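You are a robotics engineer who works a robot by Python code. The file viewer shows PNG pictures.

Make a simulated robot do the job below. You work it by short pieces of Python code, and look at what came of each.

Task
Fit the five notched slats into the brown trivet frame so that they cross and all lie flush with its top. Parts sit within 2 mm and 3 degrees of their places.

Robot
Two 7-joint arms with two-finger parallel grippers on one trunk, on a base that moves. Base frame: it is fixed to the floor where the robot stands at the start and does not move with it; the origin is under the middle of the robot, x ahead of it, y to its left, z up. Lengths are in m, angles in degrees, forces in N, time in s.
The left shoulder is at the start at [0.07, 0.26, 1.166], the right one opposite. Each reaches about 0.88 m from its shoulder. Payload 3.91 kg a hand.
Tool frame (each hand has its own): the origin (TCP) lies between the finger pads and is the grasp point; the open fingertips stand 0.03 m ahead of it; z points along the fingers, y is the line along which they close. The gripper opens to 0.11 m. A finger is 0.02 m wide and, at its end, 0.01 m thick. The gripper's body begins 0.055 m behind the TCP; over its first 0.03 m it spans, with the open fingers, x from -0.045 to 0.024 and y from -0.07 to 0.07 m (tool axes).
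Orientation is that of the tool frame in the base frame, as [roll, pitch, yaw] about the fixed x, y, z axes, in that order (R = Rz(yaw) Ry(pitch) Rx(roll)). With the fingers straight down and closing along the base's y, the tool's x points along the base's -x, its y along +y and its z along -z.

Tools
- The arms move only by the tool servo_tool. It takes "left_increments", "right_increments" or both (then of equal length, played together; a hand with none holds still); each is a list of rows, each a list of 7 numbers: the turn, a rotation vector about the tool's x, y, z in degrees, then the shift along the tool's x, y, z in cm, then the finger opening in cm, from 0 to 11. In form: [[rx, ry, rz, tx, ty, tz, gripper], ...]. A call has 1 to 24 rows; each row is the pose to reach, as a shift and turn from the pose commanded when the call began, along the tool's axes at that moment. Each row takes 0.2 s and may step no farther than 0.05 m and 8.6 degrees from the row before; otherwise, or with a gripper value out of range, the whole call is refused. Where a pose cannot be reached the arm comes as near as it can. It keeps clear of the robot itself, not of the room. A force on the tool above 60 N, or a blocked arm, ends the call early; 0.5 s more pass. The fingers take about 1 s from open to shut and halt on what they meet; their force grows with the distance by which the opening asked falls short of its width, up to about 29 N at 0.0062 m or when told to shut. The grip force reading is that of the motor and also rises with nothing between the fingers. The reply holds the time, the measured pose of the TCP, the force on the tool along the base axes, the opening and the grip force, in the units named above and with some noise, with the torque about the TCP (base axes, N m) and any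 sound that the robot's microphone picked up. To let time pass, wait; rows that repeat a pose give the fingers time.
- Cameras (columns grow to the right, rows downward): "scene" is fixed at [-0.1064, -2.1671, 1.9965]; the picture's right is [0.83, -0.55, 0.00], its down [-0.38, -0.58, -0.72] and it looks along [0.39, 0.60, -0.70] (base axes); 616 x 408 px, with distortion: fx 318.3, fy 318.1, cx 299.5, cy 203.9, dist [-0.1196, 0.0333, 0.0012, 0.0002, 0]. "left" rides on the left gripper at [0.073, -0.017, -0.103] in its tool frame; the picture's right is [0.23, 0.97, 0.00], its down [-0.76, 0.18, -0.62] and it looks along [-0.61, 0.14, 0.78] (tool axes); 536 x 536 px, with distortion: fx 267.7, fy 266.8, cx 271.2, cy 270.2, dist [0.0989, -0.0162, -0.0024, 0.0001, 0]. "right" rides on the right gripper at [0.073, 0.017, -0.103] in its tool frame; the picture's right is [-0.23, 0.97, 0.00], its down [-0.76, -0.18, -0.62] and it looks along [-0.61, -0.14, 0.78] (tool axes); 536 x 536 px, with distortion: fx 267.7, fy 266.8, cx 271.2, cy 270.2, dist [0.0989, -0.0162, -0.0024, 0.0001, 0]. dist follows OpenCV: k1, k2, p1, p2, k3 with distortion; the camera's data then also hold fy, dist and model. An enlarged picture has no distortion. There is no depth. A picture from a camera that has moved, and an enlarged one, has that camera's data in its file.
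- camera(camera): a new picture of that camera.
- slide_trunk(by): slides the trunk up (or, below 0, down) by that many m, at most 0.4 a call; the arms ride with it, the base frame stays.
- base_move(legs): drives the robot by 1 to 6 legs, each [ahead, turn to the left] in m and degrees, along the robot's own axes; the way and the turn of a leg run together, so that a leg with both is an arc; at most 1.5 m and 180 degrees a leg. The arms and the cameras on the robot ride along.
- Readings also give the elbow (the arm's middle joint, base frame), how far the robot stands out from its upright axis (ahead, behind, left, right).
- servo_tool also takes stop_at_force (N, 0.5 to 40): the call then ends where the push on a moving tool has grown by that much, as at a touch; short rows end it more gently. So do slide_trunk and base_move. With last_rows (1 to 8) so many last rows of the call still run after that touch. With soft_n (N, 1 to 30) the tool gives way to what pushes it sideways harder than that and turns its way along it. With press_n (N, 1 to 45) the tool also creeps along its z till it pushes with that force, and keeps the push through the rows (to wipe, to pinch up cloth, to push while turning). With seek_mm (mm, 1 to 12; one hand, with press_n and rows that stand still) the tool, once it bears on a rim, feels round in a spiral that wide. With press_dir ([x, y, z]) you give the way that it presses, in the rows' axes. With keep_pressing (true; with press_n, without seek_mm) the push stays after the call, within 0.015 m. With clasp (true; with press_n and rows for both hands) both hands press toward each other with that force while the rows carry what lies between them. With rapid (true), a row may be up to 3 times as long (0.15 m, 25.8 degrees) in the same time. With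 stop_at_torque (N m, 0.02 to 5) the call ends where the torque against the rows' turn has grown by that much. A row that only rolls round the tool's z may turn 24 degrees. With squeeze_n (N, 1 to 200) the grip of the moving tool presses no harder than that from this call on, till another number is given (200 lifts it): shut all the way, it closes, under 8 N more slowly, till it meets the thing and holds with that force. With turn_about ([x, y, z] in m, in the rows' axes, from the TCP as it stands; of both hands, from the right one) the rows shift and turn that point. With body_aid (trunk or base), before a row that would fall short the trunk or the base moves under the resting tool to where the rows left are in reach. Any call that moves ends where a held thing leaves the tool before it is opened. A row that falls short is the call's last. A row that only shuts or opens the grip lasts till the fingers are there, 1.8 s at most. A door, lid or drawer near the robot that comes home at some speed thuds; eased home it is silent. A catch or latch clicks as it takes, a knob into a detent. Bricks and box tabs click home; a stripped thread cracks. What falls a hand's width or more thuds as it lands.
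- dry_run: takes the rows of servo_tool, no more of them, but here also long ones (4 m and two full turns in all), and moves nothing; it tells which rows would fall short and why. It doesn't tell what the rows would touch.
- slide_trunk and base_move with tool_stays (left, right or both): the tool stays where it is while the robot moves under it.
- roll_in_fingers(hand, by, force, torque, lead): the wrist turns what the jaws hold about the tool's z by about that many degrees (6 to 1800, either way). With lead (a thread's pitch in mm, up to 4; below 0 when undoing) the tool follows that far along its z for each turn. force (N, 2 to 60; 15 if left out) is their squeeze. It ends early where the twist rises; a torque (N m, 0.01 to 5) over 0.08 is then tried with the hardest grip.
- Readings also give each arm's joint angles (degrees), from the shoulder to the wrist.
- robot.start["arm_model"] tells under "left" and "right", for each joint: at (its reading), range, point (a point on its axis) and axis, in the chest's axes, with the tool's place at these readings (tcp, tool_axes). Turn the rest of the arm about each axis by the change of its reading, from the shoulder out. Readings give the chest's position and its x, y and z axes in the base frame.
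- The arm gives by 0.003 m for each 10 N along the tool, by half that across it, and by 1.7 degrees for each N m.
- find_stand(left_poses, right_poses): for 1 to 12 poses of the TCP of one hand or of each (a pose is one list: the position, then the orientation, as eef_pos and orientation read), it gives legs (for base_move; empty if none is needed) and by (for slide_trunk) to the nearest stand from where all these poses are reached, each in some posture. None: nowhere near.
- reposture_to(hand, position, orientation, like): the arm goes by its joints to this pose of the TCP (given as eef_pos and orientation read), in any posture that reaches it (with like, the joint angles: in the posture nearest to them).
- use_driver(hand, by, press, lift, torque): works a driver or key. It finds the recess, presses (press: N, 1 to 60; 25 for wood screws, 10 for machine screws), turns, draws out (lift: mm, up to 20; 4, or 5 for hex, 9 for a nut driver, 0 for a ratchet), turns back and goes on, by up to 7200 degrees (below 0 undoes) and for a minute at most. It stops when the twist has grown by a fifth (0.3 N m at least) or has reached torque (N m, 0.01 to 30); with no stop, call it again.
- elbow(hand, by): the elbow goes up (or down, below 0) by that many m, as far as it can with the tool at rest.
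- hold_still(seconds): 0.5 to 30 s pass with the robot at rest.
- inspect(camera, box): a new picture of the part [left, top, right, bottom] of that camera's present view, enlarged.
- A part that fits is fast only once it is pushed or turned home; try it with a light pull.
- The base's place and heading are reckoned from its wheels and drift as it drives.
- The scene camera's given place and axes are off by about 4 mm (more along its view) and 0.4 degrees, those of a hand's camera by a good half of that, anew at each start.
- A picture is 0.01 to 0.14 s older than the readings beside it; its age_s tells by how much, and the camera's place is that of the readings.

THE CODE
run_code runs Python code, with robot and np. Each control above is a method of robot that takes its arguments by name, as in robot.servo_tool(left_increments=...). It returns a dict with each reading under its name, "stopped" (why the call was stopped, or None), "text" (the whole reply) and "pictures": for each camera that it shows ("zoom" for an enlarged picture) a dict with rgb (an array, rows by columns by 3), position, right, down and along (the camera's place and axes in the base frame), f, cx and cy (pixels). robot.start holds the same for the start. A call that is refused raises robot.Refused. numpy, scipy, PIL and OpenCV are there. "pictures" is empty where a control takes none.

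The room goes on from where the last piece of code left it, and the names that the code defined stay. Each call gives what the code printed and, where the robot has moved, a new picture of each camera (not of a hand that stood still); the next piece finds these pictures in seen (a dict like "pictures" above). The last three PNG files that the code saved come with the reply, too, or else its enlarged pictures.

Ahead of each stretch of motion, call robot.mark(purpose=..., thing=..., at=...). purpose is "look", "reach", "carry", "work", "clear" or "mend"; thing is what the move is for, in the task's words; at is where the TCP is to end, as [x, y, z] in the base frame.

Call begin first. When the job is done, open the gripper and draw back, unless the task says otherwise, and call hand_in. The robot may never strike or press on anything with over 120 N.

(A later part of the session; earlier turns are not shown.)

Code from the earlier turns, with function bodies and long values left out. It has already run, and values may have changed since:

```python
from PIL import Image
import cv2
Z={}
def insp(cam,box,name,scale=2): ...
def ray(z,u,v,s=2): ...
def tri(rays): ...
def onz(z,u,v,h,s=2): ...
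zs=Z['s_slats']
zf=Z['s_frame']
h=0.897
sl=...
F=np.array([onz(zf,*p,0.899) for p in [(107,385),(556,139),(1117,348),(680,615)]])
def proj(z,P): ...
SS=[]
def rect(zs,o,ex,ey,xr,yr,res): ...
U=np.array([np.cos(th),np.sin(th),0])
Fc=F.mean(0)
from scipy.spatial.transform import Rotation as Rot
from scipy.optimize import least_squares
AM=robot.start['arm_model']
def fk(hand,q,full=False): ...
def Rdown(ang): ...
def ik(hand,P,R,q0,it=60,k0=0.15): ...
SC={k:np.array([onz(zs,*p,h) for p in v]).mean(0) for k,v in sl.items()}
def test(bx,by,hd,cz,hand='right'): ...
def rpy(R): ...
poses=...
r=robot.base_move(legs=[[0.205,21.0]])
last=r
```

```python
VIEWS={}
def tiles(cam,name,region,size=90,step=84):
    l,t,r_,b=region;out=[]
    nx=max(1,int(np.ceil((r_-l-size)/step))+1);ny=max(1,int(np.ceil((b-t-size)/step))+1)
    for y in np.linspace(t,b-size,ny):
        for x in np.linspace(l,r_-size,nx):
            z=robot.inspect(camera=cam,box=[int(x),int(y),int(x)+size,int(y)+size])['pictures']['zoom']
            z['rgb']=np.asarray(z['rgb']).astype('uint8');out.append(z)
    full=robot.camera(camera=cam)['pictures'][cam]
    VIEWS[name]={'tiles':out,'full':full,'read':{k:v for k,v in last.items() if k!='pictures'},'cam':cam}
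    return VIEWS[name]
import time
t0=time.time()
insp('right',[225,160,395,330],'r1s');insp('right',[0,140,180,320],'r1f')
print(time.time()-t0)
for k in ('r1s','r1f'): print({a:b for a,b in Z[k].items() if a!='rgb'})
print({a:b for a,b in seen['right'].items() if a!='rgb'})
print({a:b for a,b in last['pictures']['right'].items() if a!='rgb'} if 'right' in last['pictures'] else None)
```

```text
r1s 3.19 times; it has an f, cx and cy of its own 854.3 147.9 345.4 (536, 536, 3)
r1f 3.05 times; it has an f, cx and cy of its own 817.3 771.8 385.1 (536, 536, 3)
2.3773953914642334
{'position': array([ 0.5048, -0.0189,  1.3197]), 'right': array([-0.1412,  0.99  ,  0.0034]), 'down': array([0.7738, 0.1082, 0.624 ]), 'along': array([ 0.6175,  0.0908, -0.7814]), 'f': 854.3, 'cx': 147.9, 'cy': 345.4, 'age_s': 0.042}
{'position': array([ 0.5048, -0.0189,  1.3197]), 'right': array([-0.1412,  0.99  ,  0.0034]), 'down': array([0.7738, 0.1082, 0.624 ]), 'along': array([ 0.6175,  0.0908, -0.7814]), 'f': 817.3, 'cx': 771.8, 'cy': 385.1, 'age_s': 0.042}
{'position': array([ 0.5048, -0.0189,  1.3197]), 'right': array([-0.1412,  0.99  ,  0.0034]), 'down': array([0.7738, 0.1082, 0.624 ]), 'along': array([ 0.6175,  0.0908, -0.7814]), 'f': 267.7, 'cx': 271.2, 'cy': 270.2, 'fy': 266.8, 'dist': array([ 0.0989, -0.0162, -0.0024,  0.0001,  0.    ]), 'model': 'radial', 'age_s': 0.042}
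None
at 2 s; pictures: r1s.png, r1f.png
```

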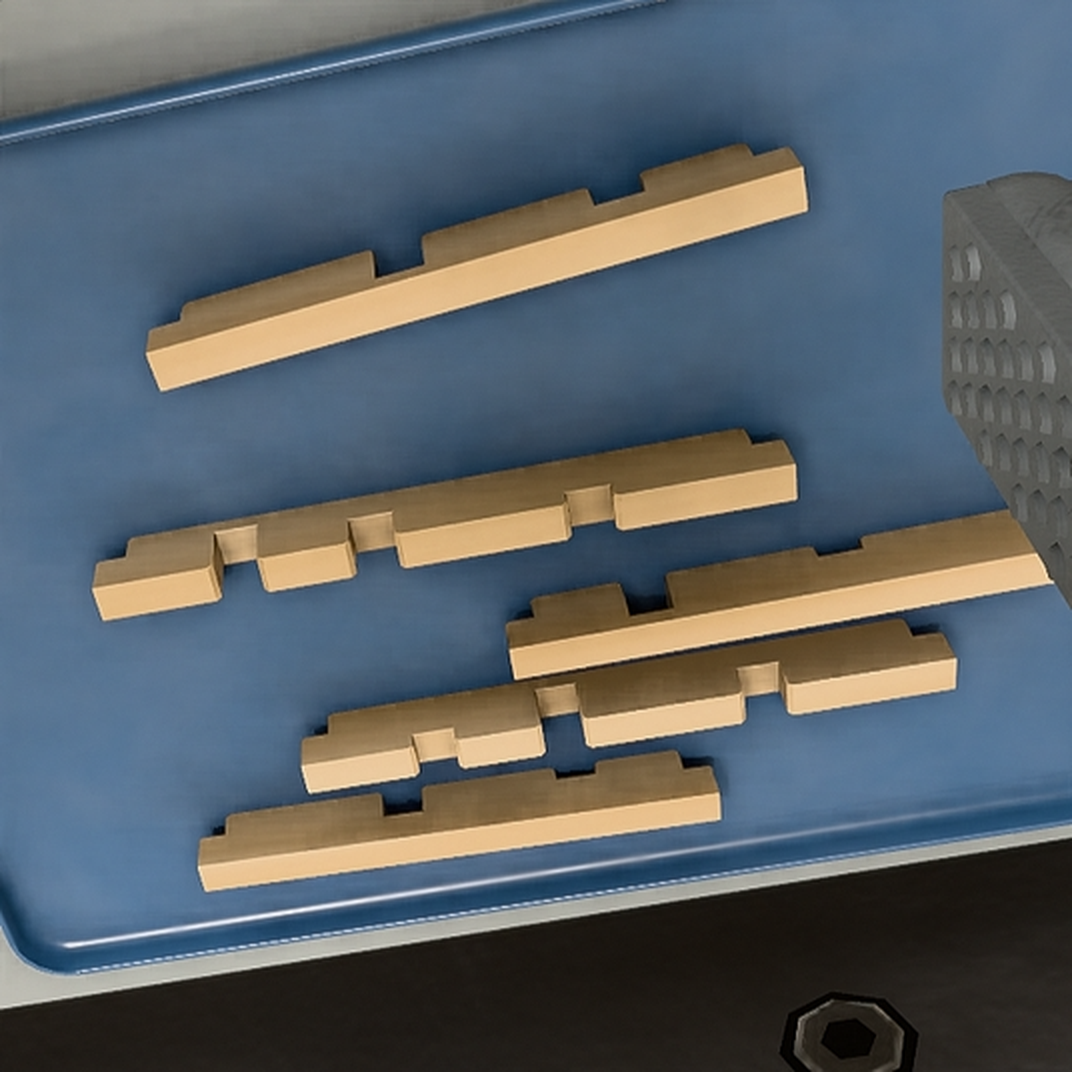

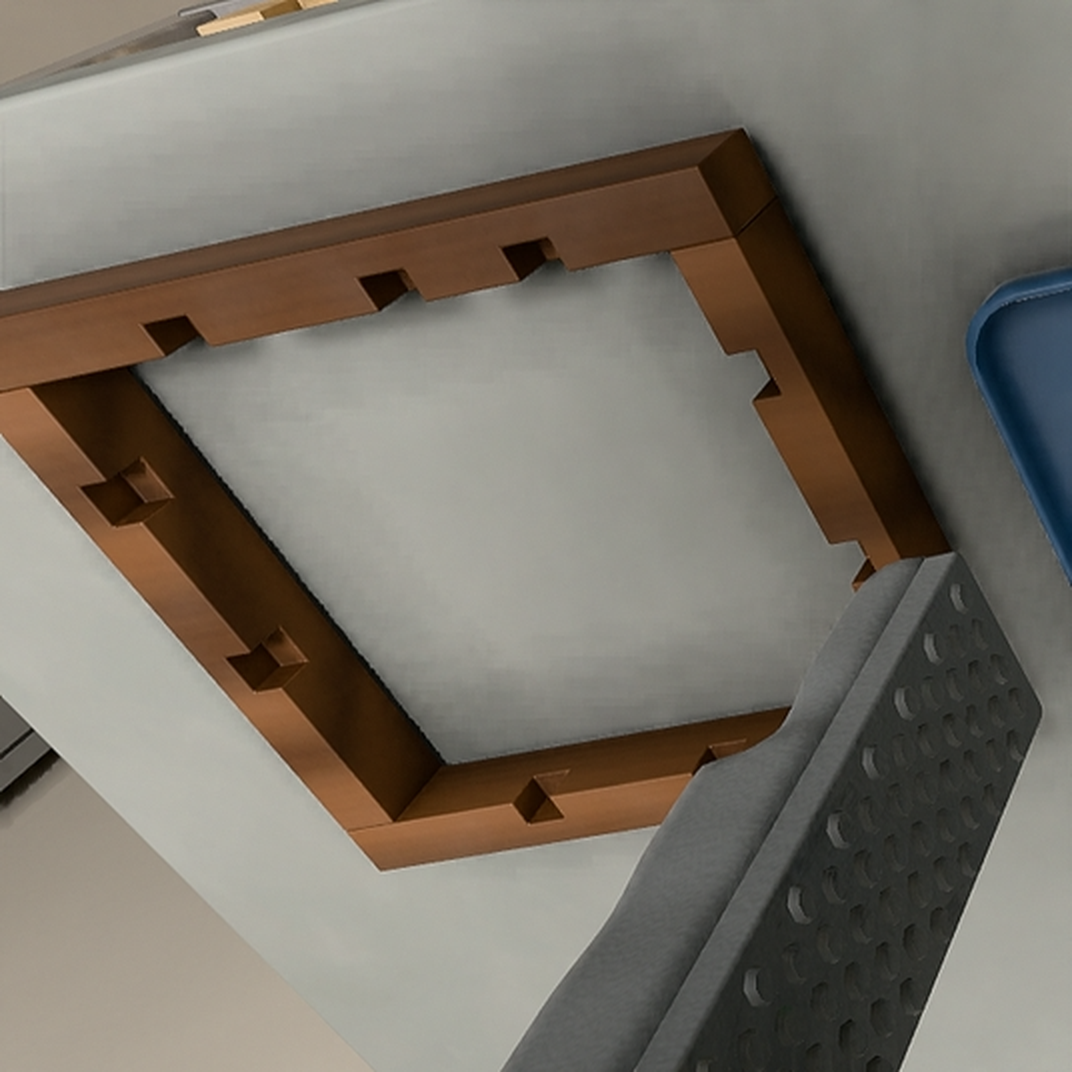

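```python
v=tiles('right','v1',[230,175,400,310]);t1=v['tiles']
v=tiles('right','v1',[0,155,190,295]);v['tiles']+=t1
VIEWS['scene0']={'tiles':SS[:4],'full':robot.start['pictures']['scene'],'cam':'scene'}
src='''
def Rz(a):
    a=np.radians(a);return np.array([[np.cos(a),-np.sin(a),0],[np.sin(a),np.cos(a),0],[0,0,1.]])
DEPTH={'B':(3,2,1),'D':(1,3,2),'A':(2,3),'C':(3,1),'E':(1,2)}
def slat_model(k,G):
    # mm; x along the slat as it lies in the frame (long: +V, short: +U), top at z=0
    lng=k in 'BD';L=G['Ll'] if lng else G['Ls'];H=G['H'];w=G['w']/2;th=G['th'];tl=G['tl'];nw=G['nw']/2
    ns=sorted(zip([G['n1'],G['n2'],G['n3']] if lng else [G['m1'],G['m2']],DEPTH[k]))
    top=[(-L/2,0)];bot=[(-L/2,-th),(-L/2+tl,-th),(-L/2+tl,-H)];boxes=[(-L/2,-L/2+tl,-th,0),(L/2-tl,L/2,-th,0)];x0=-L/2+tl
    for n,d in ns:
        d=d*H/4
        if lng: top+=[(n-nw,0),(n-nw,-d),(n+nw,-d),(n+nw,0)];boxes.append((n-nw,n+nw,-H,-d))
        else: bot+=[(n-nw,-H),(n-nw,-H+d),(n+nw,-H+d),(n+nw,-H)];boxes.append((n-nw,n+nw,-H+d,0))
        boxes.append((x0,n-nw,-H,0));x0=n+nw
    boxes.append((x0,L/2-tl,-H,0))
    top.append((L/2,0));bot+=[(L/2-tl,-H),(L/2-tl,-th),(L/2,-th)]
    pr=top+bot[::-1];E=[];W=[]
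    for i,(x,z) in enumerate(pr):
        x2,z2=pr[(i+1)%len(pr)]
        for s in(-w,w): E.append([(x,s,z),(x2,s,z2)]);W.append(1 if z==0 and z2==0 else (0.5 if x==x2 else 0.1))
        E.append([(x,-w,z),(x,w,z)]);W.append(1.5 if z==0 and abs(x)==L/2 else 0.1)
    return np.array(E)/1000,np.array(W),np.array([[(a,-w,c),(b,w,d)] for a,b,c,d in boxes])/1000
def frame_model(G):
    a=G['Fu']/2;b=G['Fv']/2;ai=a-G['wall'];bi=b-G['wall'];pw=G['pw']/2;pl=G['pl'];H=G['FH'];pd=G['pd']
    E=[];W=[];B=[]
    def e(p,q,w):E.append([p,q]);W.append(w)
    for s in(-1,1):
        for sw,(A,Bb,Ai,Bi,ns) in enumerate([(a,b,ai,bi,sorted([G['n1'],G['n2'],G['n3']])),(b,a,bi,ai,sorted([G['m1'],G['m2']]))]):
            f=(lambda x,y,z:(s*x,y,z)) if sw==0 else (lambda x,y,z:(y,s*x,z))
            def bx(p,q):B.append([np.minimum(p,q),np.maximum(p,q)])
            e(f(A,-Bb,0),f(A,Bb,0),1);e(f(A,-Bb,-H),f(A,Bb,-H),0.3);e(f(Ai,-Bi,-H),f(Ai,Bi,-H),0.2)
            bx(f(A,-Bb,-H),f(Ai,Bb,-pd));bx(f(A,-Bb,0),f(Ai+pl,Bb,-pd))
            if sw==0:
                for t in(-1,1):e(f(A,t*Bb,0),f(A,t*Bb,-H),0.5);bx(f(A,t*Bb,0),f(Ai,t*Bi,-H))
            y0=-Bi
            for n in ns:
                e(f(Ai,y0,0),f(Ai,n-pw,0),1);bx(f(Ai,y0,0),f(A,n-pw,-pd));y0=n+pw
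                for t in(-1,1):e(f(Ai,n+t*pw,0),f(Ai+pl,n+t*pw,0),1);e(f(Ai,n+t*pw,0),f(Ai,n+t*pw,-pd),0.3)
                e(f(Ai+pl,n-pw,0),f(Ai+pl,n+pw,0),1);e(f(Ai,n-pw,-pd),f(Ai,n+pw,-pd),0.2)
            e(f(Ai,y0,0),f(Ai,Bi,0),1);bx(f(Ai,y0,0),f(A,Bi,-pd))
    return np.array(E)/1000,np.array(W),np.array(B)/1000
def model(k,G): return frame_model(G) if k=='F' else slat_model(k,G)
def occluded(P,c,objs,G):
    occ=np.zeros(len(P),bool)
    for k,(R,t) in objs.items():
        B=model(k,G)[2];p=(P-t)@R;d=(c-t)@R-p;d[np.abs(d)<1e-12]=1e-12
        for lo,hi in B:
            t1=(lo-p)/d;t2=(hi-p)/d
            tn=np.minimum(t1,t2).max(1);tf=np.maximum(t1,t2).min(1)
            occ|=(tf-np.maximum(tn,0))*np.linalg.norm(d,axis=1)>2e-4
    return occ
def camof(z):
    R=np.stack([z['right'],z['down'],z['along']],1);u,_,vt=np.linalg.svd(R);return u@vt,np.array(z['position'])
def samples(k,G,step=0.002):
    E,W,_=model(k,G);I=[];S=[]
    for i,(p,q) in enumerate(E):
        l=np.linalg.norm(q-p);m=0.0016
        if l<2*m+1e-4:continue
        n=max(2,int((l-2*m)/step)+1)
        for s in np.linspace(m/l,1-m/l,n):I.append(i);S.append(s)
    return np.array(I),np.array(S)
def detect(view,cam,objs,G,keys,rad=6,thr=5):
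    Rc,c=cam;obs=[]
    for k in keys:
        R,t=objs[k];E,W,_=model(k,G);I,S=samples(k,G)
        P=(E[I,0]+S[:,None]*(E[I,1]-E[I,0]))@R.T+t;T=(E[I,1]-E[I,0])@R.T;T/=np.linalg.norm(T,axis=1)[:,None]
        vis=~occluded(P,c,objs,G)
        pc=(P-c)@Rc;qc=(P+1e-4*T-c)@Rc;vis&=pc[:,2]>0.02
        x=pc[:,:2]/pc[:,2:];tg=qc[:,:2]/qc[:,2:]-x;tg/=np.linalg.norm(tg,axis=1)[:,None];nr=np.stack([-tg[:,1],tg[:,0]],1)
        if 'mask' in view: vis&=view['mask'](x)
        for z in view['tiles']:
            hh,ww=z['rgb'].shape[:2];uv=x*z['f']+[z['cx'],z['cy']];mg=rad+5
            j=np.where(vis&(uv[:,0]>mg)&(uv[:,0]<ww-mg)&(uv[:,1]>mg)&(uv[:,1]<hh-mg))[0]
            if not len(j):continue
            o=np.arange(-rad-1,rad+1.01,0.5);im=z['rgb'].astype('float32');pr=0;al=(-1,0,1) if view['cam']=='scene' else (-3,-1.5,0,1.5,3)
            for a in al:
                g=(uv[j,None]+o[None,:,None]*nr[j,None]+a*tg[j,None]).astype('float32')
                pr=pr+cv2.remap(im,g[...,0],g[...,1],cv2.INTER_CUBIC)/len(al)
            gr=np.linalg.norm(pr[:,4:]-pr[:,:-4],axis=2)/2;oo=o[2:-2]
            sc=gr*np.exp(-0.5*(oo/(0.6*rad))**2)
            pk=np.zeros_like(gr,bool);pk[:,1:-1]=(gr[:,1:-1]>=gr[:,:-2])&(gr[:,1:-1]>gr[:,2:])
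            m=np.argmax(sc*pk,1);ar=np.arange(len(j));ok=pk[ar,m]&(gr[ar,m]>thr);m=np.clip(m,1,len(oo)-2)
            a,b,cc=gr[ar,m-1],gr[ar,m],gr[ar,m+1];off=oo[m]+0.25*(a-cc)/np.minimum(a-2*b+cc,-1e-6)
            jj=j[ok]
            if len(jj):obs.append((k,I[jj],S[jj],x[jj]+nr[jj]*off[ok,None]/z['f'],nr[jj],W[I[jj]]*np.minimum(1,b[ok]/20)))
    out={}
    for k in keys:
        o=[x for x in obs if x[0]==k]
        if o: out[k]=[np.concatenate([x[i] for x in o]) for i in range(1,6)]
    return out
def resid(obs,cam,objs,G,Ms=None,wt=True):
    Rc,c=cam;r=[]
    for k,(I,S,x,nr,w) in obs.items():
        R,t=objs[k];E=Ms[k] if Ms else model(k,G)[0]
        pc=((E[I,0]+S[:,None]*(E[I,1]-E[I,0]))@R.T+t-c)@Rc
        e=((pc[:,:2]/pc[:,2:]-x)*nr).sum(1)*1600
        r.append(np.sign(e)*np.sqrt(np.log1p((e/ROB[0])**2))*ROB[0]*w if wt else e)
    return np.concatenate(r) if r else np.zeros(0)
ROB=[1.0]
def mosaic(view,f=800):
    T=view['tiles'];lo=np.min([[-z['cx']/z['f'],-z['cy']/z['f']] for z in T],0);hi=np.max([[(z['rgb'].shape[1]-z['cx'])/z['f'],(z['rgb'].shape[0]-z['cy'])/z['f']] for z in T],0)
    f=min(f,1500/(hi-lo).max());sz=((hi-lo)*f).astype(int);im=np.zeros((sz[1],sz[0],3),'uint8')
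    for z in T:
        s=f/z['f'];M=np.array([[s,0,-z['cx']*s-lo[0]*f],[0,s,-z['cy']*s-lo[1]*f]])
        cv2.warpAffine(np.asarray(z['rgb']).astype('uint8'),M,tuple(int(a) for a in sz),im,cv2.INTER_LINEAR,cv2.BORDER_TRANSPARENT)
    return im,f,lo
def overlay(view,cam,objs,G,name,f=1600):
    im,f,lo=mosaic(view,f);Rc,c=cam
    for k,(R,t) in objs.items():
        E=model(k,G)[0];I,S=samples(k,G,0.001);P=(E[I,0]+S[:,None]*(E[I,1]-E[I,0]))@R.T+t
        pc=(P[~occluded(P,c,objs,G)]-c)@Rc;pc=pc[pc[:,2]>0.02];x=pc[:,:2]/pc[:,2:]
        if 'mask' in view:x=x[view['mask'](x)]
        uv=np.round((x-lo)*f).astype(int)
        uv=uv[(uv>=0).all(1)&(uv[:,0]<im.shape[1])&(uv[:,1]<im.shape[0])];im[uv[:,1],uv[:,0]]=(0,255,0)
    Image.fromarray(im).save(name+'.png')
'''
open('vis.py','w').write(src);exec(src)
G=dict(Ll=200,Ls=171,H=24,w=11.3,th=13,tl=9,nw=12.8,n1=58.2,n2=18.1,n3=-44,m1=-42.6,m2=16.2,Fu=192,Fv=220,wall=18,pw=12.5,pl=9.3,FH=28,pd=13)
# hand-picked corners in the right camera for a first guess
pk={'A':[(806,166),(808,211),(146,350),(162,391)],'B':[(796,464),(798,499),(93,589),(105,621)],'D':[(956,658),(956,689),(301,767),(309,794)],'E':[(720,791),(721,818),(199,865),(206,891)]}
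for k,v in pk.items():
    P=np.array([onz(Z['r1s'],*p,h) for p in v]); a=P[:2].mean(0);b=P[2:].mean(0)
    print(k,'c',(a+b)/2,(a+b)/2-SC[k],'L',np.linalg.norm(a-b),'w',np.linalg.norm(P[0]-P[1]),'ang',np.degrees(np.arctan2(*(a-b)[[1,0]])))
print(onz(Z['r1f'],697,165,0.899)-F[0],onz(Z['r1f'],381,871,0.899)-F[2])
```

```text
A c [0.6949 0.0561 0.897 ] [-0.0179  0.0053  0.    ] L 0.17789842413893583 w 0.012282915931450507 ang 115.00282391917635
B c [0.778  0.0642 0.897 ] [-0.0151  0.0047  0.    ] L 0.20910092056472937 w 0.012094519747852145 ang 110.08320559823169
D c [0.8394 0.1366 0.897 ] [-0.013   0.0069  0.    ] L 0.20936468894664606 w 0.0127382374255883 ang 110.33789856940948
E c [0.8963 0.0937 0.897 ] [-0.012   0.0048  0.    ] L 0.17776497262139565 w 0.012419117321288144 ang 109.11097462311251
[-0.0191 -0.011   0.    ] [-0.0104 -0.0195  0.    ]
at 2 s; pictures: 035_zoom.png, 036_zoom.png, 037_zoom.png
```

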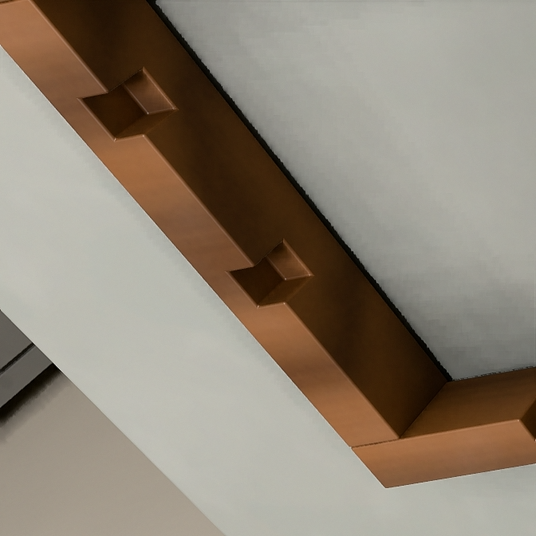

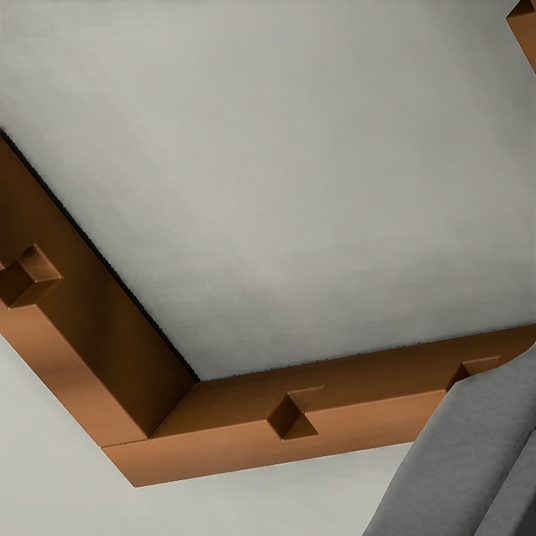

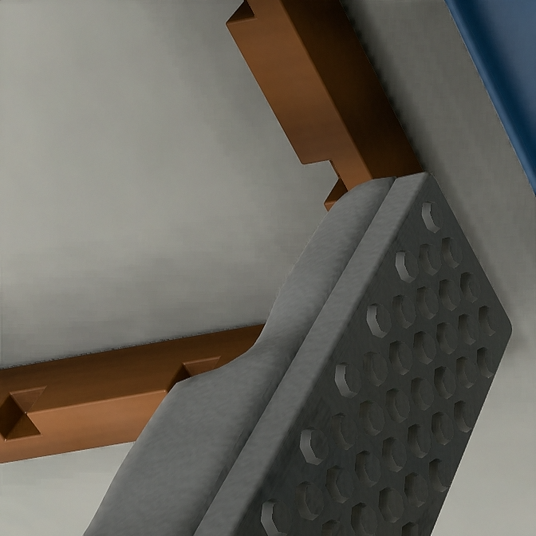

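```python
VIEWS['v0l']={'tiles':[Z['l0']],'full':Z['l0'],'cam':'left'};VIEWS['v0r']={'tiles':[Z['r0']],'full':Z['r0'],'cam':'right'}
def nx(z,u,v,s=2): return np.array([((u+0.5)/s-0.5-z['cx'])/z['f'],((v+0.5)/s-0.5-z['cy'])/z['f']])
# local +x heading: B,D: -V ; A,E: -V ; C: +V
hd0={'A':-65,'B':-70,'C':111,'D':-70,'E':-70,'F':20}
def corner(k,i,G):
    L=(G['Ll'] if k in 'BD' else G['Ls'])/2000;w=G['w']/2000;s=1 if k=='C' else -1
    return np.array([s*L*(1 if i<2 else -1), s*w*(1 if i%2==0 else -1),0])
pts=[]
for k,v in sl.items(): pts+=[('scene0',k,i,nx(zs,*p)) for i,p in enumerate(v)]
for k,v in pk.items(): pts+=[('v1',k,i,nx(Z['r1s'],*p)) for i,p in enumerate(v)]
pts+=[('v1','C',2,nx(Z['r1s'],509,648)),('v1','C',3,nx(Z['r1s'],515,679)),('v0l','A',0,nx(Z['l0'],587,571)),('v0l','A',1,nx(Z['l0'],592,592))]
pts+=[('scene0','F',i,nx(zf,*p)) for i,p in enumerate([(107,385),(556,139),(1117,348),(680,615)])]+[('v1','F',0,nx(Z['r1f'],697,165)),('v1','F',2,nx(Z['r1f'],381,871)),('v0r','F',0,nx(Z['r0'],350,587))]
vn=['scene0','v1','v0l','v0r'];ks='ABCDEF'
def unp(x):
    cams={}
    for i,n in enumerate(vn):
        R,c=camof(VIEWS[n]['full']);d=x[6*i:6*i+6];cams[n]=(Rot.from_rotvec(np.radians(d[:3])).as_matrix()@R,c+d[3:]/1000)
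    y=x[24:];objs={k:(Rz(y[3*i+2]),np.array([y[3*i],y[3*i+1],y[18+(k=='F')]])/1000) for i,k in enumerate(ks)}
    return cams,objs,{k:v*y[20]/100 for k,v in G.items()}
def fun(x):
    cams,objs,g=unp(x);r=[]
    for n,k,i,u in pts:
        p=corner(k,i,g) if k!='F' else np.array([(-1,1,0),(1,1,0),(1,-1,0),(-1,-1,0)][i])*[g['Fu']/2000,g['Fv']/2000,0]
        pc=(objs[k][0]@p+objs[k][1]-cams[n][1])@cams[n][0];r+=list((pc[:2]/pc[2]-u)*(3000 if n=='scene0' else 600))
    sg=np.array([.4]*3+[4]*3+([.25]*3+[3]*3)*3)
    return np.r_[r,x[:24]/sg]
G['Ll']=199.2;G['Ls']=169.3
x0=np.r_[np.zeros(24),np.concatenate([[*( (SC[k] if k!='F' else Fc)[:2]*1000),hd0[k]] for k in ks]),900,900,100]
s=least_squares(fun,x0);cams,objs,g=unp(s.x)
print(s.cost,s.x[:24].reshape(4,6),s.x[24:42].reshape(6,3),s.x[42:])
overlay(VIEWS['v1'],cams['v1'],objs,g,'o1')
```

```text
14.841279816117169 [[ 0.3013  0.2027  0.3521 -2.0406  1.8529  3.9892]
 [-0.0268 -0.2801  0.2486  1.3549 -1.1071 -1.7383]
 [-0.0138 -0.006  -0.0059  0.3145 -0.2168  0.0411]
 [ 0.0162  0.052   0.0113 -0.5216  0.2816 -0.5467]] [[ 688.9667   51.8917  -64.5895]
 [ 768.5402   60.1388  -69.4997]
 [ 776.1553  169.2537  111.5443]
 [ 826.9724  129.692   -69.1458]
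 [ 882.2361   88.9835  -70.3857]
 [ 794.7119 -273.2051   19.6249]] [915.8407 918.7729 100.1006]
at 2 s; pictures: o1.png
```

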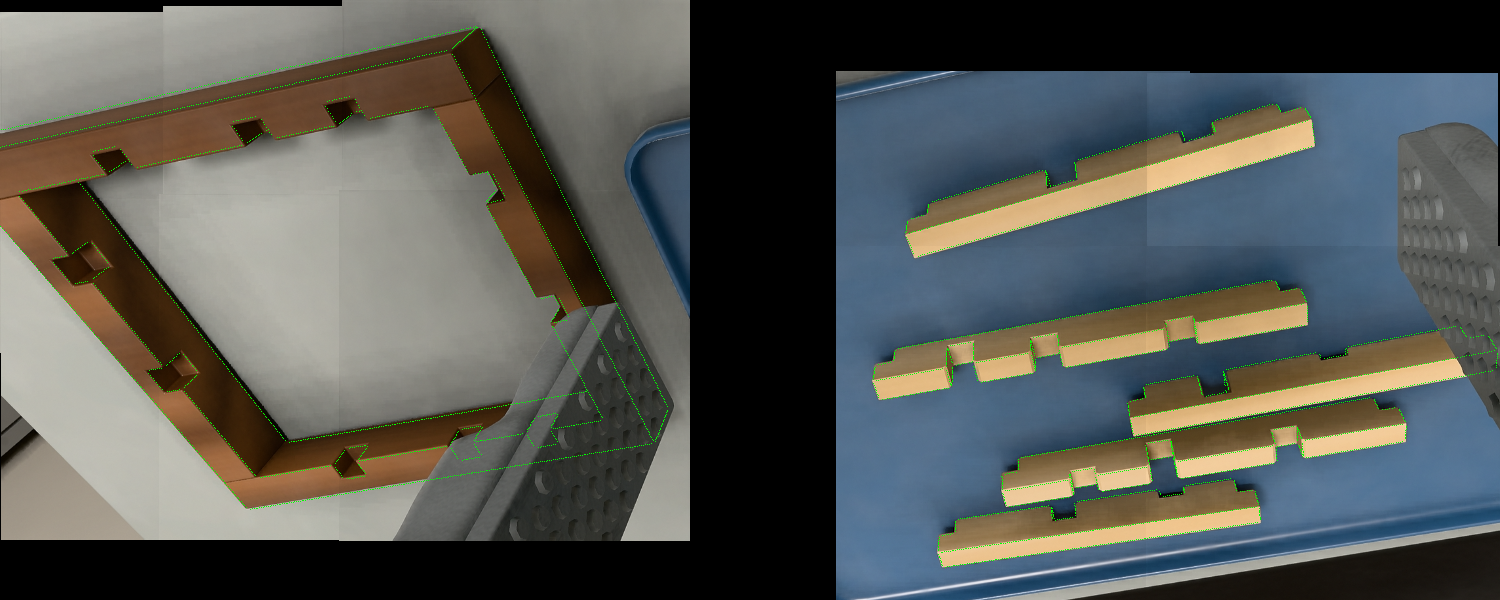

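```python
from scipy.interpolate import BSpline
LOG=[]
def pose_of(r): return np.array(r['right_eef_pos']),Rot.from_euler('xyz',r['right_orientation'],degrees=True).as_matrix()
def ease(t): return 0.5-0.5*np.cos(np.pi*np.clip(t,0,1))
def mkrows(cur,poses):
    P0,R0=cur
    return [[float(a) for a in (*np.degrees(Rot.from_matrix(R0.T@R).as_rotvec()),*(100*R0.T@(P-P0)),g)] for P,R,g in poses]
def path(cur,ctrl,R1,n,g0,g1,rot=(0,1),gr=(0,1)):
    C=np.array([cur[0]]+list(ctrl));k=min(2,len(C)-1)
    kn=np.r_[[0]*k,np.linspace(0,1,len(C)-k+1),[1]*k];Q=BSpline(kn,C,k)(np.linspace(0,1,600))
    s=np.r_[0,np.cumsum(np.linalg.norm(np.diff(Q,axis=0),axis=1))];s/=s[-1]
    rv=Rot.from_matrix(cur[1].T@R1).as_rotvec();out=[]
    for i in range(1,n+1):
        t=i/n;e=ease(t);P=np.array([np.interp(e,s,Q[:,j]) for j in range(3)])
        out.append((P,cur[1]@Rot.from_rotvec(rv*ease((t-rot[0])/(rot[1]-rot[0]))).as_matrix(),g0+(g1-g0)*np.clip((t-gr[0])/(gr[1]-gr[0]),0,1)))
    return out
def steps(rows):
    a=np.vstack([np.zeros(7),rows]);R=Rot.from_rotvec(np.radians(a[:,:3]))
    return np.degrees((R[:-1].inv()*R[1:]).magnitude()).max(),np.linalg.norm(np.diff(a[:,3:6],axis=0),axis=1).max()
def servo(rows,**kw):
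    global last
    r=robot.servo_tool(right_increments=rows,**kw);last=r
    LOG.append((rows,kw,{k:v for k,v in r.items() if k!='pictures'}))
    print('\n'.join(l for l in r['text'].split('\n') if not l.startswith(('left','stands','trunk'))));print('stopped:',r['stopped'])
    return r
cur=pose_of(last)
tgt=np.array([0.7685,0.060,1.02]);Rt=Rdown(110.5)
rows=mkrows(cur,path(cur,[tgt+[0,0,0.12],tgt],Rt,18,11,2.6,gr=(0.1,0.7)))
print(steps(rows));d=robot.dry_run(right_increments=rows);print(d['text'])
```

```text
(np.float64(7.874978722840074), np.float64(2.5972160734624934))
every row is in reach
at 2 s; pictures: scene
```

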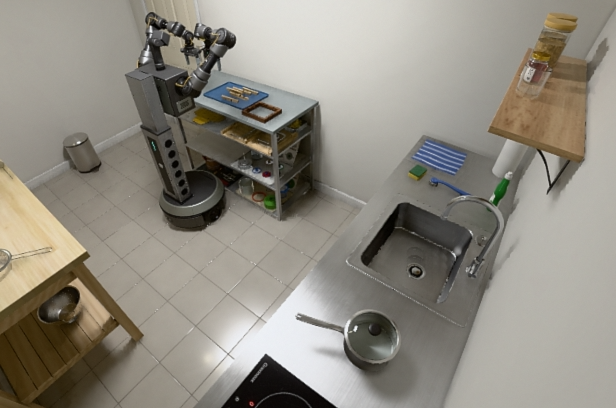

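```python
tiles('right','fo_l',[105,228,195,345]);tiles('right','fo_r',[368,180,470,295])
robot.mark(purpose='reach',thing='first long slat',at=[0.7685,0.060,0.93])
r=servo(rows)
cmd=(tgt,Rt)
```

```text
time: 6.4
right_eef_pos: [0.7696, 0.0616, 1.0194]
right_orientation: [-179.8, 0.1, 110.6]
right_force: [-0.4, -0.2, 0.1]
right_ft_torque: [0.0, 0.01, 0.01]
right_width: 0.026
right_grasp_force: 0.0
right_joint angles: [121.2, 20.5, -119.5, 97.9, -68.6, 26.5, -104.5]
right_elbow: [0.695, -0.168, 1.3384]
right joints allow a turn about the tool's z of: [280.0, -70.0]
robot x, y, heading: [0.1959, 0.0362, 20.9]
chest position: [0.1979, 0.0374, 1.1659]
chest axes: [[0.9315, 0.3636, -0.0002], [-0.3636, 0.9315, -0.0001], [0.0001, 0.0002, 1.0]]
stopped: None
at 6 s; pictures: scene, right, 045_zoom.png, 046_zoom.png, 047_zoom.png
```

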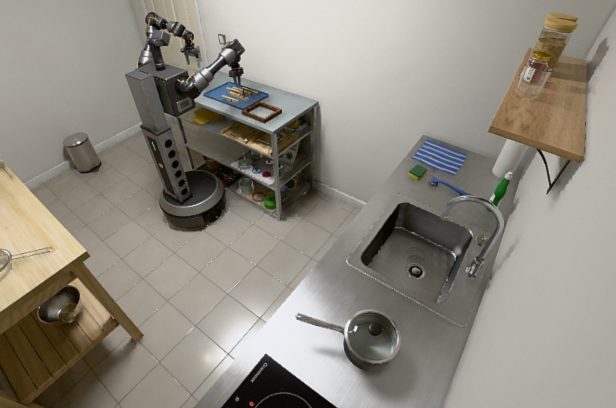

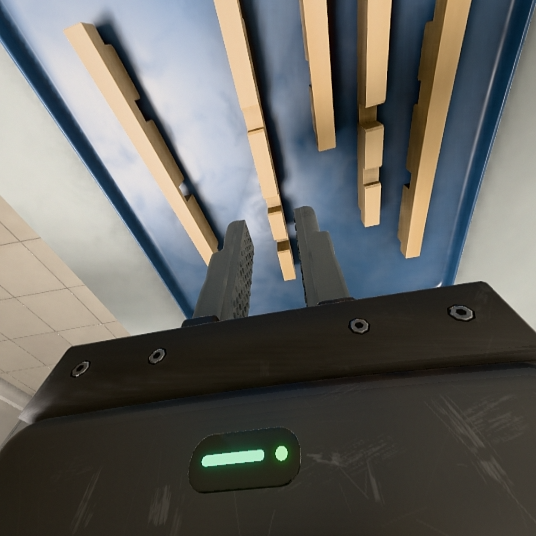

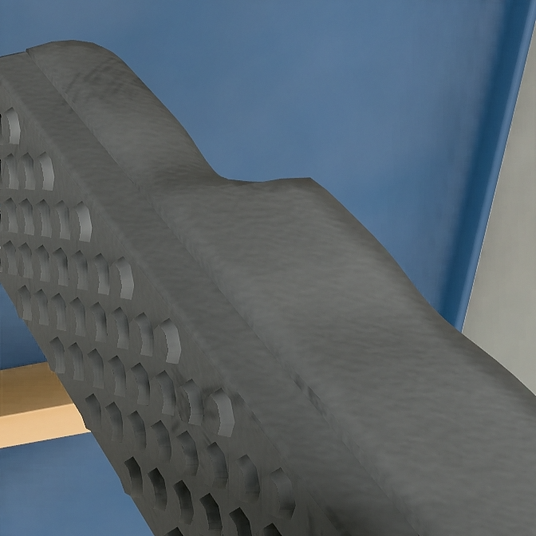

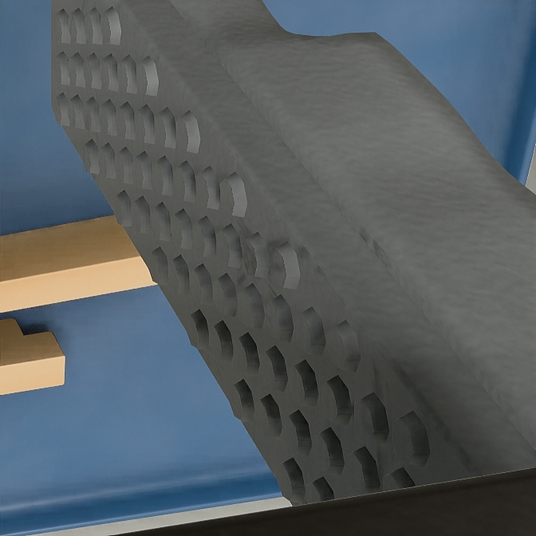

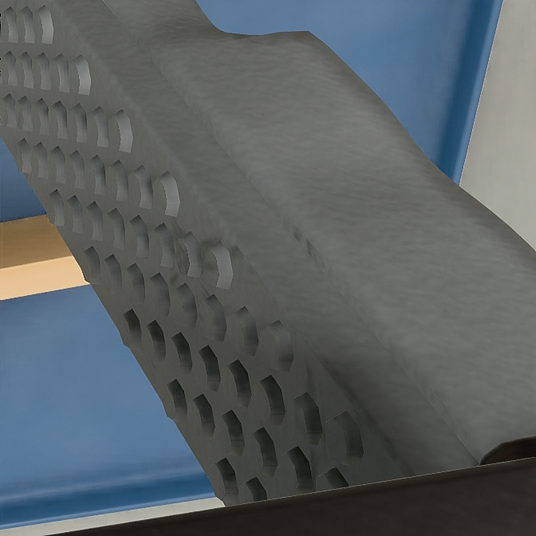

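```python
tiles('right','v2',[55,0,480,290]);VIEWS['v2']['cmd']=cmd
zz=insp('right',[220,190,320,290],'f26')
overlay(VIEWS['v2'],camof(VIEWS['v2']['full']),objs,g,'o2')
a,fa,la=mosaic({'tiles':VIEWS['fo_l']['tiles']+VIEWS['fo_r']['tiles']},1600);Image.fromarray(a).save('fo.png');print(fa,la)
for n,rd,z in [('0',robot.start,robot.start['pictures']['right']),('1',VIEWS['v1']['read'],VIEWS['v1']['full']),('2',VIEWS['v2']['read'],VIEWS['v2']['full'])]:
    P,R=pose_of(rd);Rc,c=camof(z);print(n,R.T@(c-P),(R.T@Rc).T.ravel())
print(last['pictures'].keys())
```

```text
f26 5.38 times; it has an f, cx and cy of its own 1440.2 274.4 428.6 (536, 536, 3)
1130.172258946395 [-0.6081 -0.3296]
0 [ 0.0745  0.0162 -0.1047] [-0.2278  0.9737  0.002  -0.762  -0.177  -0.623  -0.6063 -0.1434  0.7822]
1 [ 0.0738  0.0183 -0.1021] [-0.2264  0.974   0.0004 -0.7617 -0.1768 -0.6234 -0.6071 -0.1414  0.7819]
2 [ 0.0743  0.0152 -0.1036] [-0.2273  0.9738 -0.0003 -0.763  -0.1782 -0.6213 -0.6051 -0.141   0.7836]
dict_keys([])
at 6 s; pictures: f26.png, o2.png, fo.png
```

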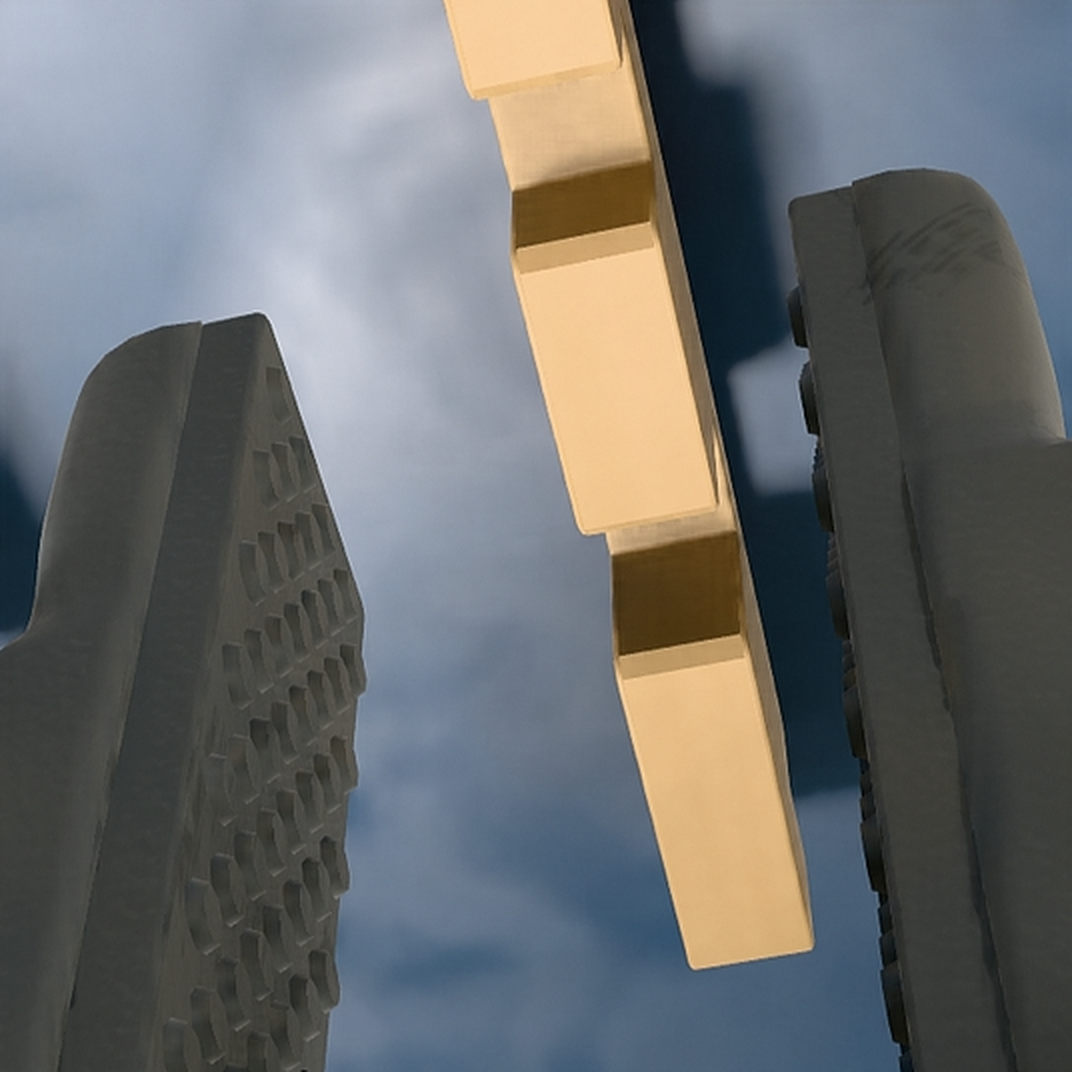

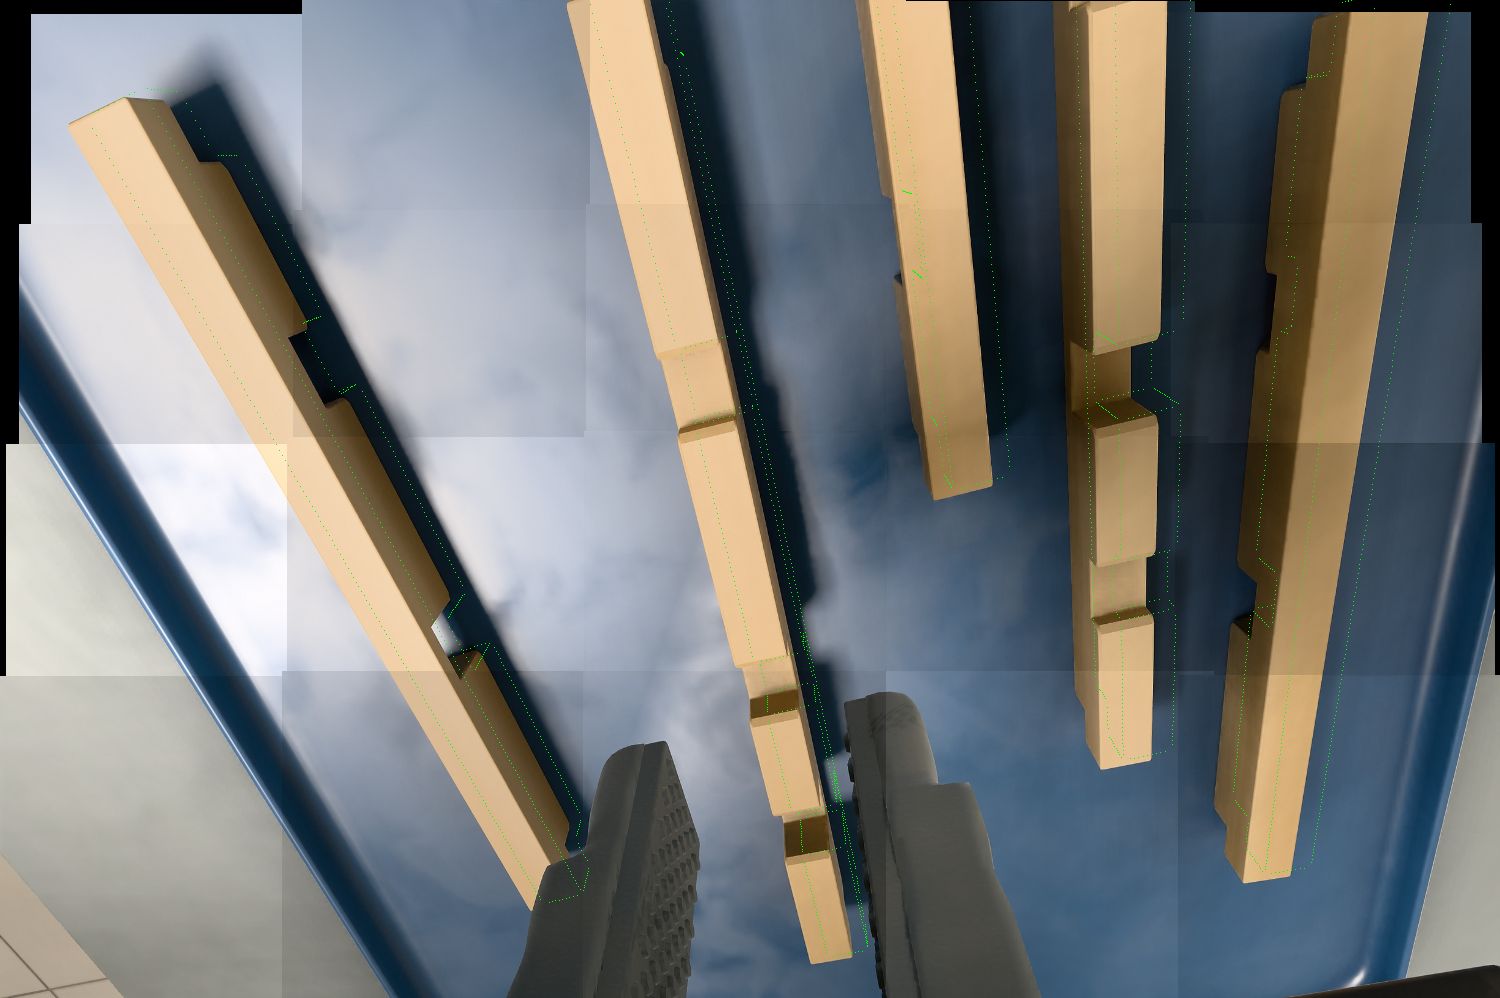

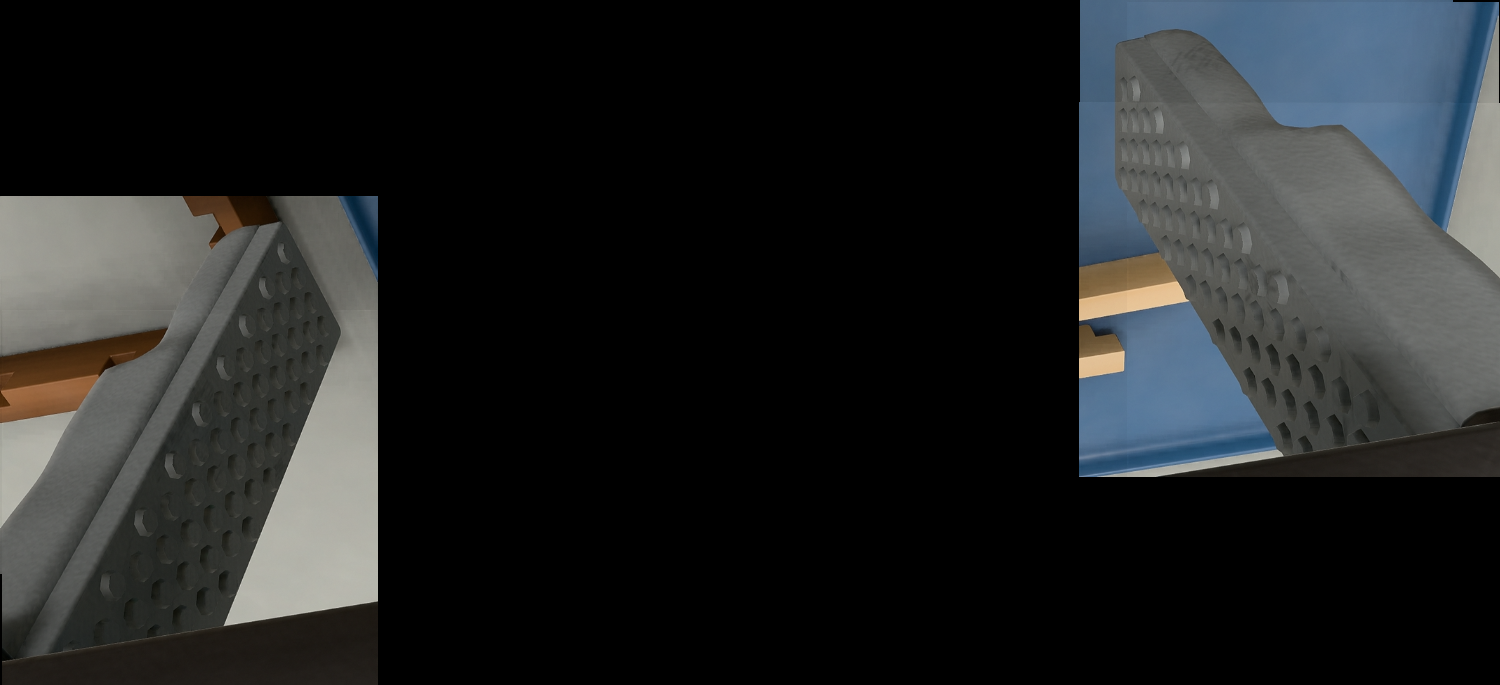

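```python
RM0=camof({'right':np.array([-0.2272,0.9738,0]),'down':np.array([-0.7622,-0.1778,-0.6225]),'along':np.array([-0.6062,-0.1414,0.7826]),'position':0})[0];CM0=np.array([0.073,0.017,-0.103])
def tcp_cam(z):
    Rc,c=camof(z);R=Rc@RM0.T;return c-R@CM0,R
def rv(R): return np.degrees(Rot.from_matrix(R).as_rotvec())
a=tcp_cam(VIEWS['v1']['full']);b=tcp_cam(VIEWS['v2']['full'])
print('cam',rv(a[1].T@b[1]),a[1].T@(b[0]-a[0])*100,'cmd',np.array(rows[-1]));print(a[0],b[0],rpy(a[1]),rpy(b[1]))
a=fk('right',VIEWS['v1']['read']['right_joint angles']);b=fk('right',VIEWS['v2']['read']['right_joint angles']);print('fk',rv(a[1].T@b[1]),a[1].T@(b[0]-a[0])*100)
# finger corners
fp=[((.01,-.055,.03),la+np.array([280,221])/fa),((-.01,-.055,.03),la+np.array([342,331])/fa),((.01,.055,.03),la+np.array([1115,43])/fa),((-.01,.055,.03),la+np.array([1115,179])/fa),
    ((.01,-.013,.03),nx(zz,266,311)),((-.01,-.013,.03),nx(zz,365,618)),((.01,.013,.03),nx(zz,787,200))]
for p,u in fp:
    d=RM0@np.r_[u,1];print(p,(CM0+d*(0.03-CM0[2])/d[2])*1000)
src2='''
def slat_model(k,G):
    lng=k in 'BD';L=G['Ll'] if lng else G['Ls'];H=G['H'];w=G['w']/2;th=G['th'];tl=G['tl'];nw=G['nw']/2;ch=G['ch']
    ns=sorted(zip([G['n1'],G['n2'],G['n3']] if lng else [G['m1'],G['m2']],DEPTH[k]))
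    top=[(-L/2,0)];bot=[(-L/2,-th),(-L/2+tl,-th),(-L/2+tl,-H)];boxes=[(-L/2,-L/2+tl,-th,0),(L/2-tl,L/2,-th,0)];x0=-L/2+tl
    for n,d in ns:
        d=d*H/4
        if lng: top+=[(n-nw-ch,0),(n-nw,-ch),(n-nw,-d),(n+nw,-d),(n+nw,-ch),(n+nw+ch,0)];boxes.append((n-nw,n+nw,-H,-d))
        else: bot+=[(n-nw,-H),(n-nw,-H+d),(n+nw,-H+d),(n+nw,-H)];boxes.append((n-nw,n+nw,-H+d,0))
        boxes.append((x0,n-nw,-H,0));x0=n+nw
    boxes.append((x0,L/2-tl,-H,0))
    if lng:
        boxes=boxes[:2]+sum([[(a,b,c,-ch),(a+ch,b-ch,c,0)] if d==0 else [(a,b,c,d)] for a,b,c,d in boxes[2:]],[])
    top.append((L/2,0));bot+=[(L/2-tl,-H),(L/2-tl,-th),(L/2,-th)]
    pr=top+bot[::-1];E=[];W=[]
    for i,(x,z) in enumerate(pr):
        x2,z2=pr[(i+1)%len(pr)]
        for s in(-w,w): E.append([(x,s,z),(x2,s,z2)]);W.append(1 if z==0 and z2==0 else (0.6 if x==x2 else 0.1))
        E.append([(x,-w,z),(x,w,z)]);W.append(1.5 if (z==0 and abs(x)==L/2) or (lng and z==-ch) else 0.2)
    return np.array(E)/1000,np.array(W),np.array([[(a,-w,c),(b,w,d)] for a,b,c,d in boxes])/1000
def gmask(gw):
    def m(x):
        d=np.c_[x,np.ones(len(x))]@MOUNT[0].T;p=MOUNT[1];ok=np.ones(len(x),bool);g=gw/2
        B=[((-.06,-.075,-.09),(.027,.075,-.052))]
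        for s in(-1,1):
            for y,z in((.012,.032),(.021,.01)):
                B.append(((-.012,min(s*(g-.0015),s*(g+y)),-.06),(.012,max(s*(g-.0015),s*(g+y)),z)))
        for lo,hi in B:
            t1=(np.array(lo)-p)/d;t2=(np.array(hi)-p)/d
            ok&=~(np.maximum(t1,t2).min(1)>np.maximum(np.minimum(t1,t2).max(1),0))
        return ok&(x[:,1]<0.5)
    return m
def dcam(cam,d): return Rot.from_rotvec(np.radians(d[:3])).as_matrix()@cam[0],cam[1]+np.array(d[3:])/1000
def loc(view,cam,objs,G,keys,rads=(30,14,6,4)):
    for rad in rads:
        obs=detect(view,cam,objs,G,keys,rad);ROB[0]=rad/5
        s=least_squares(lambda d:np.r_[resid(obs,dcam(cam,d),objs,G),d*[2,2,2,.2,.2,.2]*rad/6],np.zeros(6));cam=dcam(cam,s.x)
    e=resid(obs,cam,objs,G,wt=False);print('loc n',len(e),'median px',np.median(abs(e)).round(2))
    return cam
'''
exec(src2);open('vis.py','a').write(src2)
MOUNT=[RM0,CM0]
G=dict(g);G['ch']=1.5
VIEWS['v1']['mask']=gmask(0.11);VIEWS['v2']['mask']=gmask(0.026)
c2=dcam(camof(VIEWS['v2']['full']),np.r_[0,0,0,3.5*U])
cams['v2']=loc(VIEWS['v2'],c2,objs,G,'ABCDE');print(cams['v2'][1]-c2[1],rv(cams['v2'][0]@c2[0].T))
def bundle1(vn,cams,objs,G,rad,gk):
    obs={n:detect(VIEWS[n],cams[n],objs,G,'ABCDEF',rad if n!='scene0' else 3) for n in vn};ROB[0]=rad/5
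    def unp(x):
        cs={n:dcam(cams[n],x[6*i:6*i+6]) for i,n in enumerate(vn)};y=x[6*len(vn):]
        ob={k:(Rz(y[3*i+2])@objs[k][0],objs[k][1]+np.array([y[3*i],y[3*i+1],y[18+(k=='F')]])/1000) for i,k in enumerate('ABCDEF')}
        g=dict(G);g.update({k:G[k]+y[20+i] for i,k in enumerate(gk)});return cs,ob,g
    def fun(x):
        cs,ob,g=unp(x);Ms={k:model(k,g)[0] for k in ob};r=[x*0.01]
        for n in vn:
            r.append(resid(obs[n],cs[n],ob,g,Ms)*0.3);c0=camof(VIEWS[n]['full']);sg=(.4,4) if n=='scene0' else (.25,2.3)
            r+=[rv(cs[n][0]@c0[0].T)/sg[0],(cs[n][1]-c0[1])*1000/sg[1]]
        return np.concatenate(r)
    s=least_squares(fun,np.zeros(6*len(vn)+20+len(gk)),max_nfev=25);cs,ob,g=unp(s.x)
    for n in vn:
        e=resid(obs[n],cs[n],ob,g,wt=False);c0=camof(VIEWS[n]['full']);print(n,len(e),np.median(abs(e)).round(2),rv(cs[n][0]@c0[0].T),(cs[n][1]-c0[1])*1000)
    return {**cams,**cs},ob,g
def show(objs):
    for k,(R,t) in objs.items(): print(k,(t*1000).round(2),np.round(rpy(R),2))
for rad in (8,5,4): cams,objs,G=bundle1(['scene0','v1','v2'],cams,objs,G,rad,list(G))
show(objs);print({k:round(float(v),2) for k,v in G.items()})
overlay(VIEWS['v2'],cams['v2'],objs,G,'o2');overlay(VIEWS['v1'],cams['v1'],objs,G,'o1')
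```

```text
cam [ 0.3976  0.1096 90.6536] [-20.0459  -0.3343  19.7523] cmd [  0.2355  -0.0801  90.7    -20.0034  -0.4512  19.8035   2.6   ]
[ 0.5792 -0.0079  1.2169] [0.7675 0.0623 1.0199] [179.83555220064937, 0.15762454780424479, -158.75133056686172] [-179.8343935792959, 0.01869137651945832, 110.59517282415717]
fk [ 0.3087  0.0666 90.6507] [-19.9682  -0.4323  19.8611]
(0.01, -0.055, 0.03) [  8.1757 -54.944   30.    ]
(-0.01, -0.055, 0.03) [-11.0062 -54.3917  30.    ]
(0.01, 0.055, 0.03) [ 8.1716 55.488  30.    ]
(-0.01, 0.055, 0.03) [-11.0071  55.5299  30.    ]
(0.01, -0.013, 0.03) [  8.1514 -13.04    30.    ]
(-0.01, -0.013, 0.03) [-11.1971 -13.1141  30.    ]
(0.01, 0.013, 0.03) [ 8.1476 14.0583 30.    ]
loc n 1517 median px 1.26
[ 0.0004  0.0027 -0.0008] [-0.44    0.1484  0.3933]
scene0 11457 0.15 [0.3527 0.3289 0.3207] [-1.4345  2.001   2.0048]
v1 3794 0.22 [-0.0182 -0.0233  0.0927] [-0.6717 -1.9458  0.2578]
v2 1717 0.24 [ 0.0181 -0.0018  0.0454] [ 1.1553  1.2898 -0.9196]
scene0 11556 0.14 [0.3524 0.3288 0.3225] [-1.4431  2.0169  1.912 ]
v1 3869 0.18 [-0.0107  0.0001  0.0972] [-0.6591 -2.0395  0.3797]
v2 1766 0.23 [0.0075 0.0135 0.037 ] [ 1.1364  1.3726 -1.0117]
scene0 11541 0.14 [0.3544 0.3289 0.3233] [-1.4258  1.9891  1.8212]
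v1 3889 0.17 [-0.0085  0.0027  0.0968] [-0.6736 -2.0443  0.4093]
v2 1775 0.22 [0.0096 0.0176 0.033 ] [ 1.1451  1.3868 -1.0113]
A [686.65  51.02 914.36] [  0.     0.   -64.72]
B [766.16  58.92 914.36] [  0.     0.   -69.89]
C [774.44 169.02 914.36] [  0.     0.   111.22]
D [824.71 128.7  914.36] [  0.     0.   -69.65]
E [880.02  87.77 914.36] [  0.     0.   -70.92]
F [ 790.98 -275.76  918.37] [ 0.    0.   19.56]
{'Ll': 200.93, 'Ls': 171.0, 'H': 23.32, 'w': 11.91, 'th': 13.15, 'tl': 9.1, 'nw': 12.8, 'n1': 58.13, 'n2': 18.06, 'n3': -44.07, 'm1': -42.09, 'm2': 15.91, 'Fu': 189.87, 'Fv': 220.09, 'wall': 17.68, 'pw': 13.25, 'pl': 9.01, 'FH': 30.52, 'pd': 14.24, 'ch': 1.37}
at 6 s; pictures: o2.png, o1.png
```

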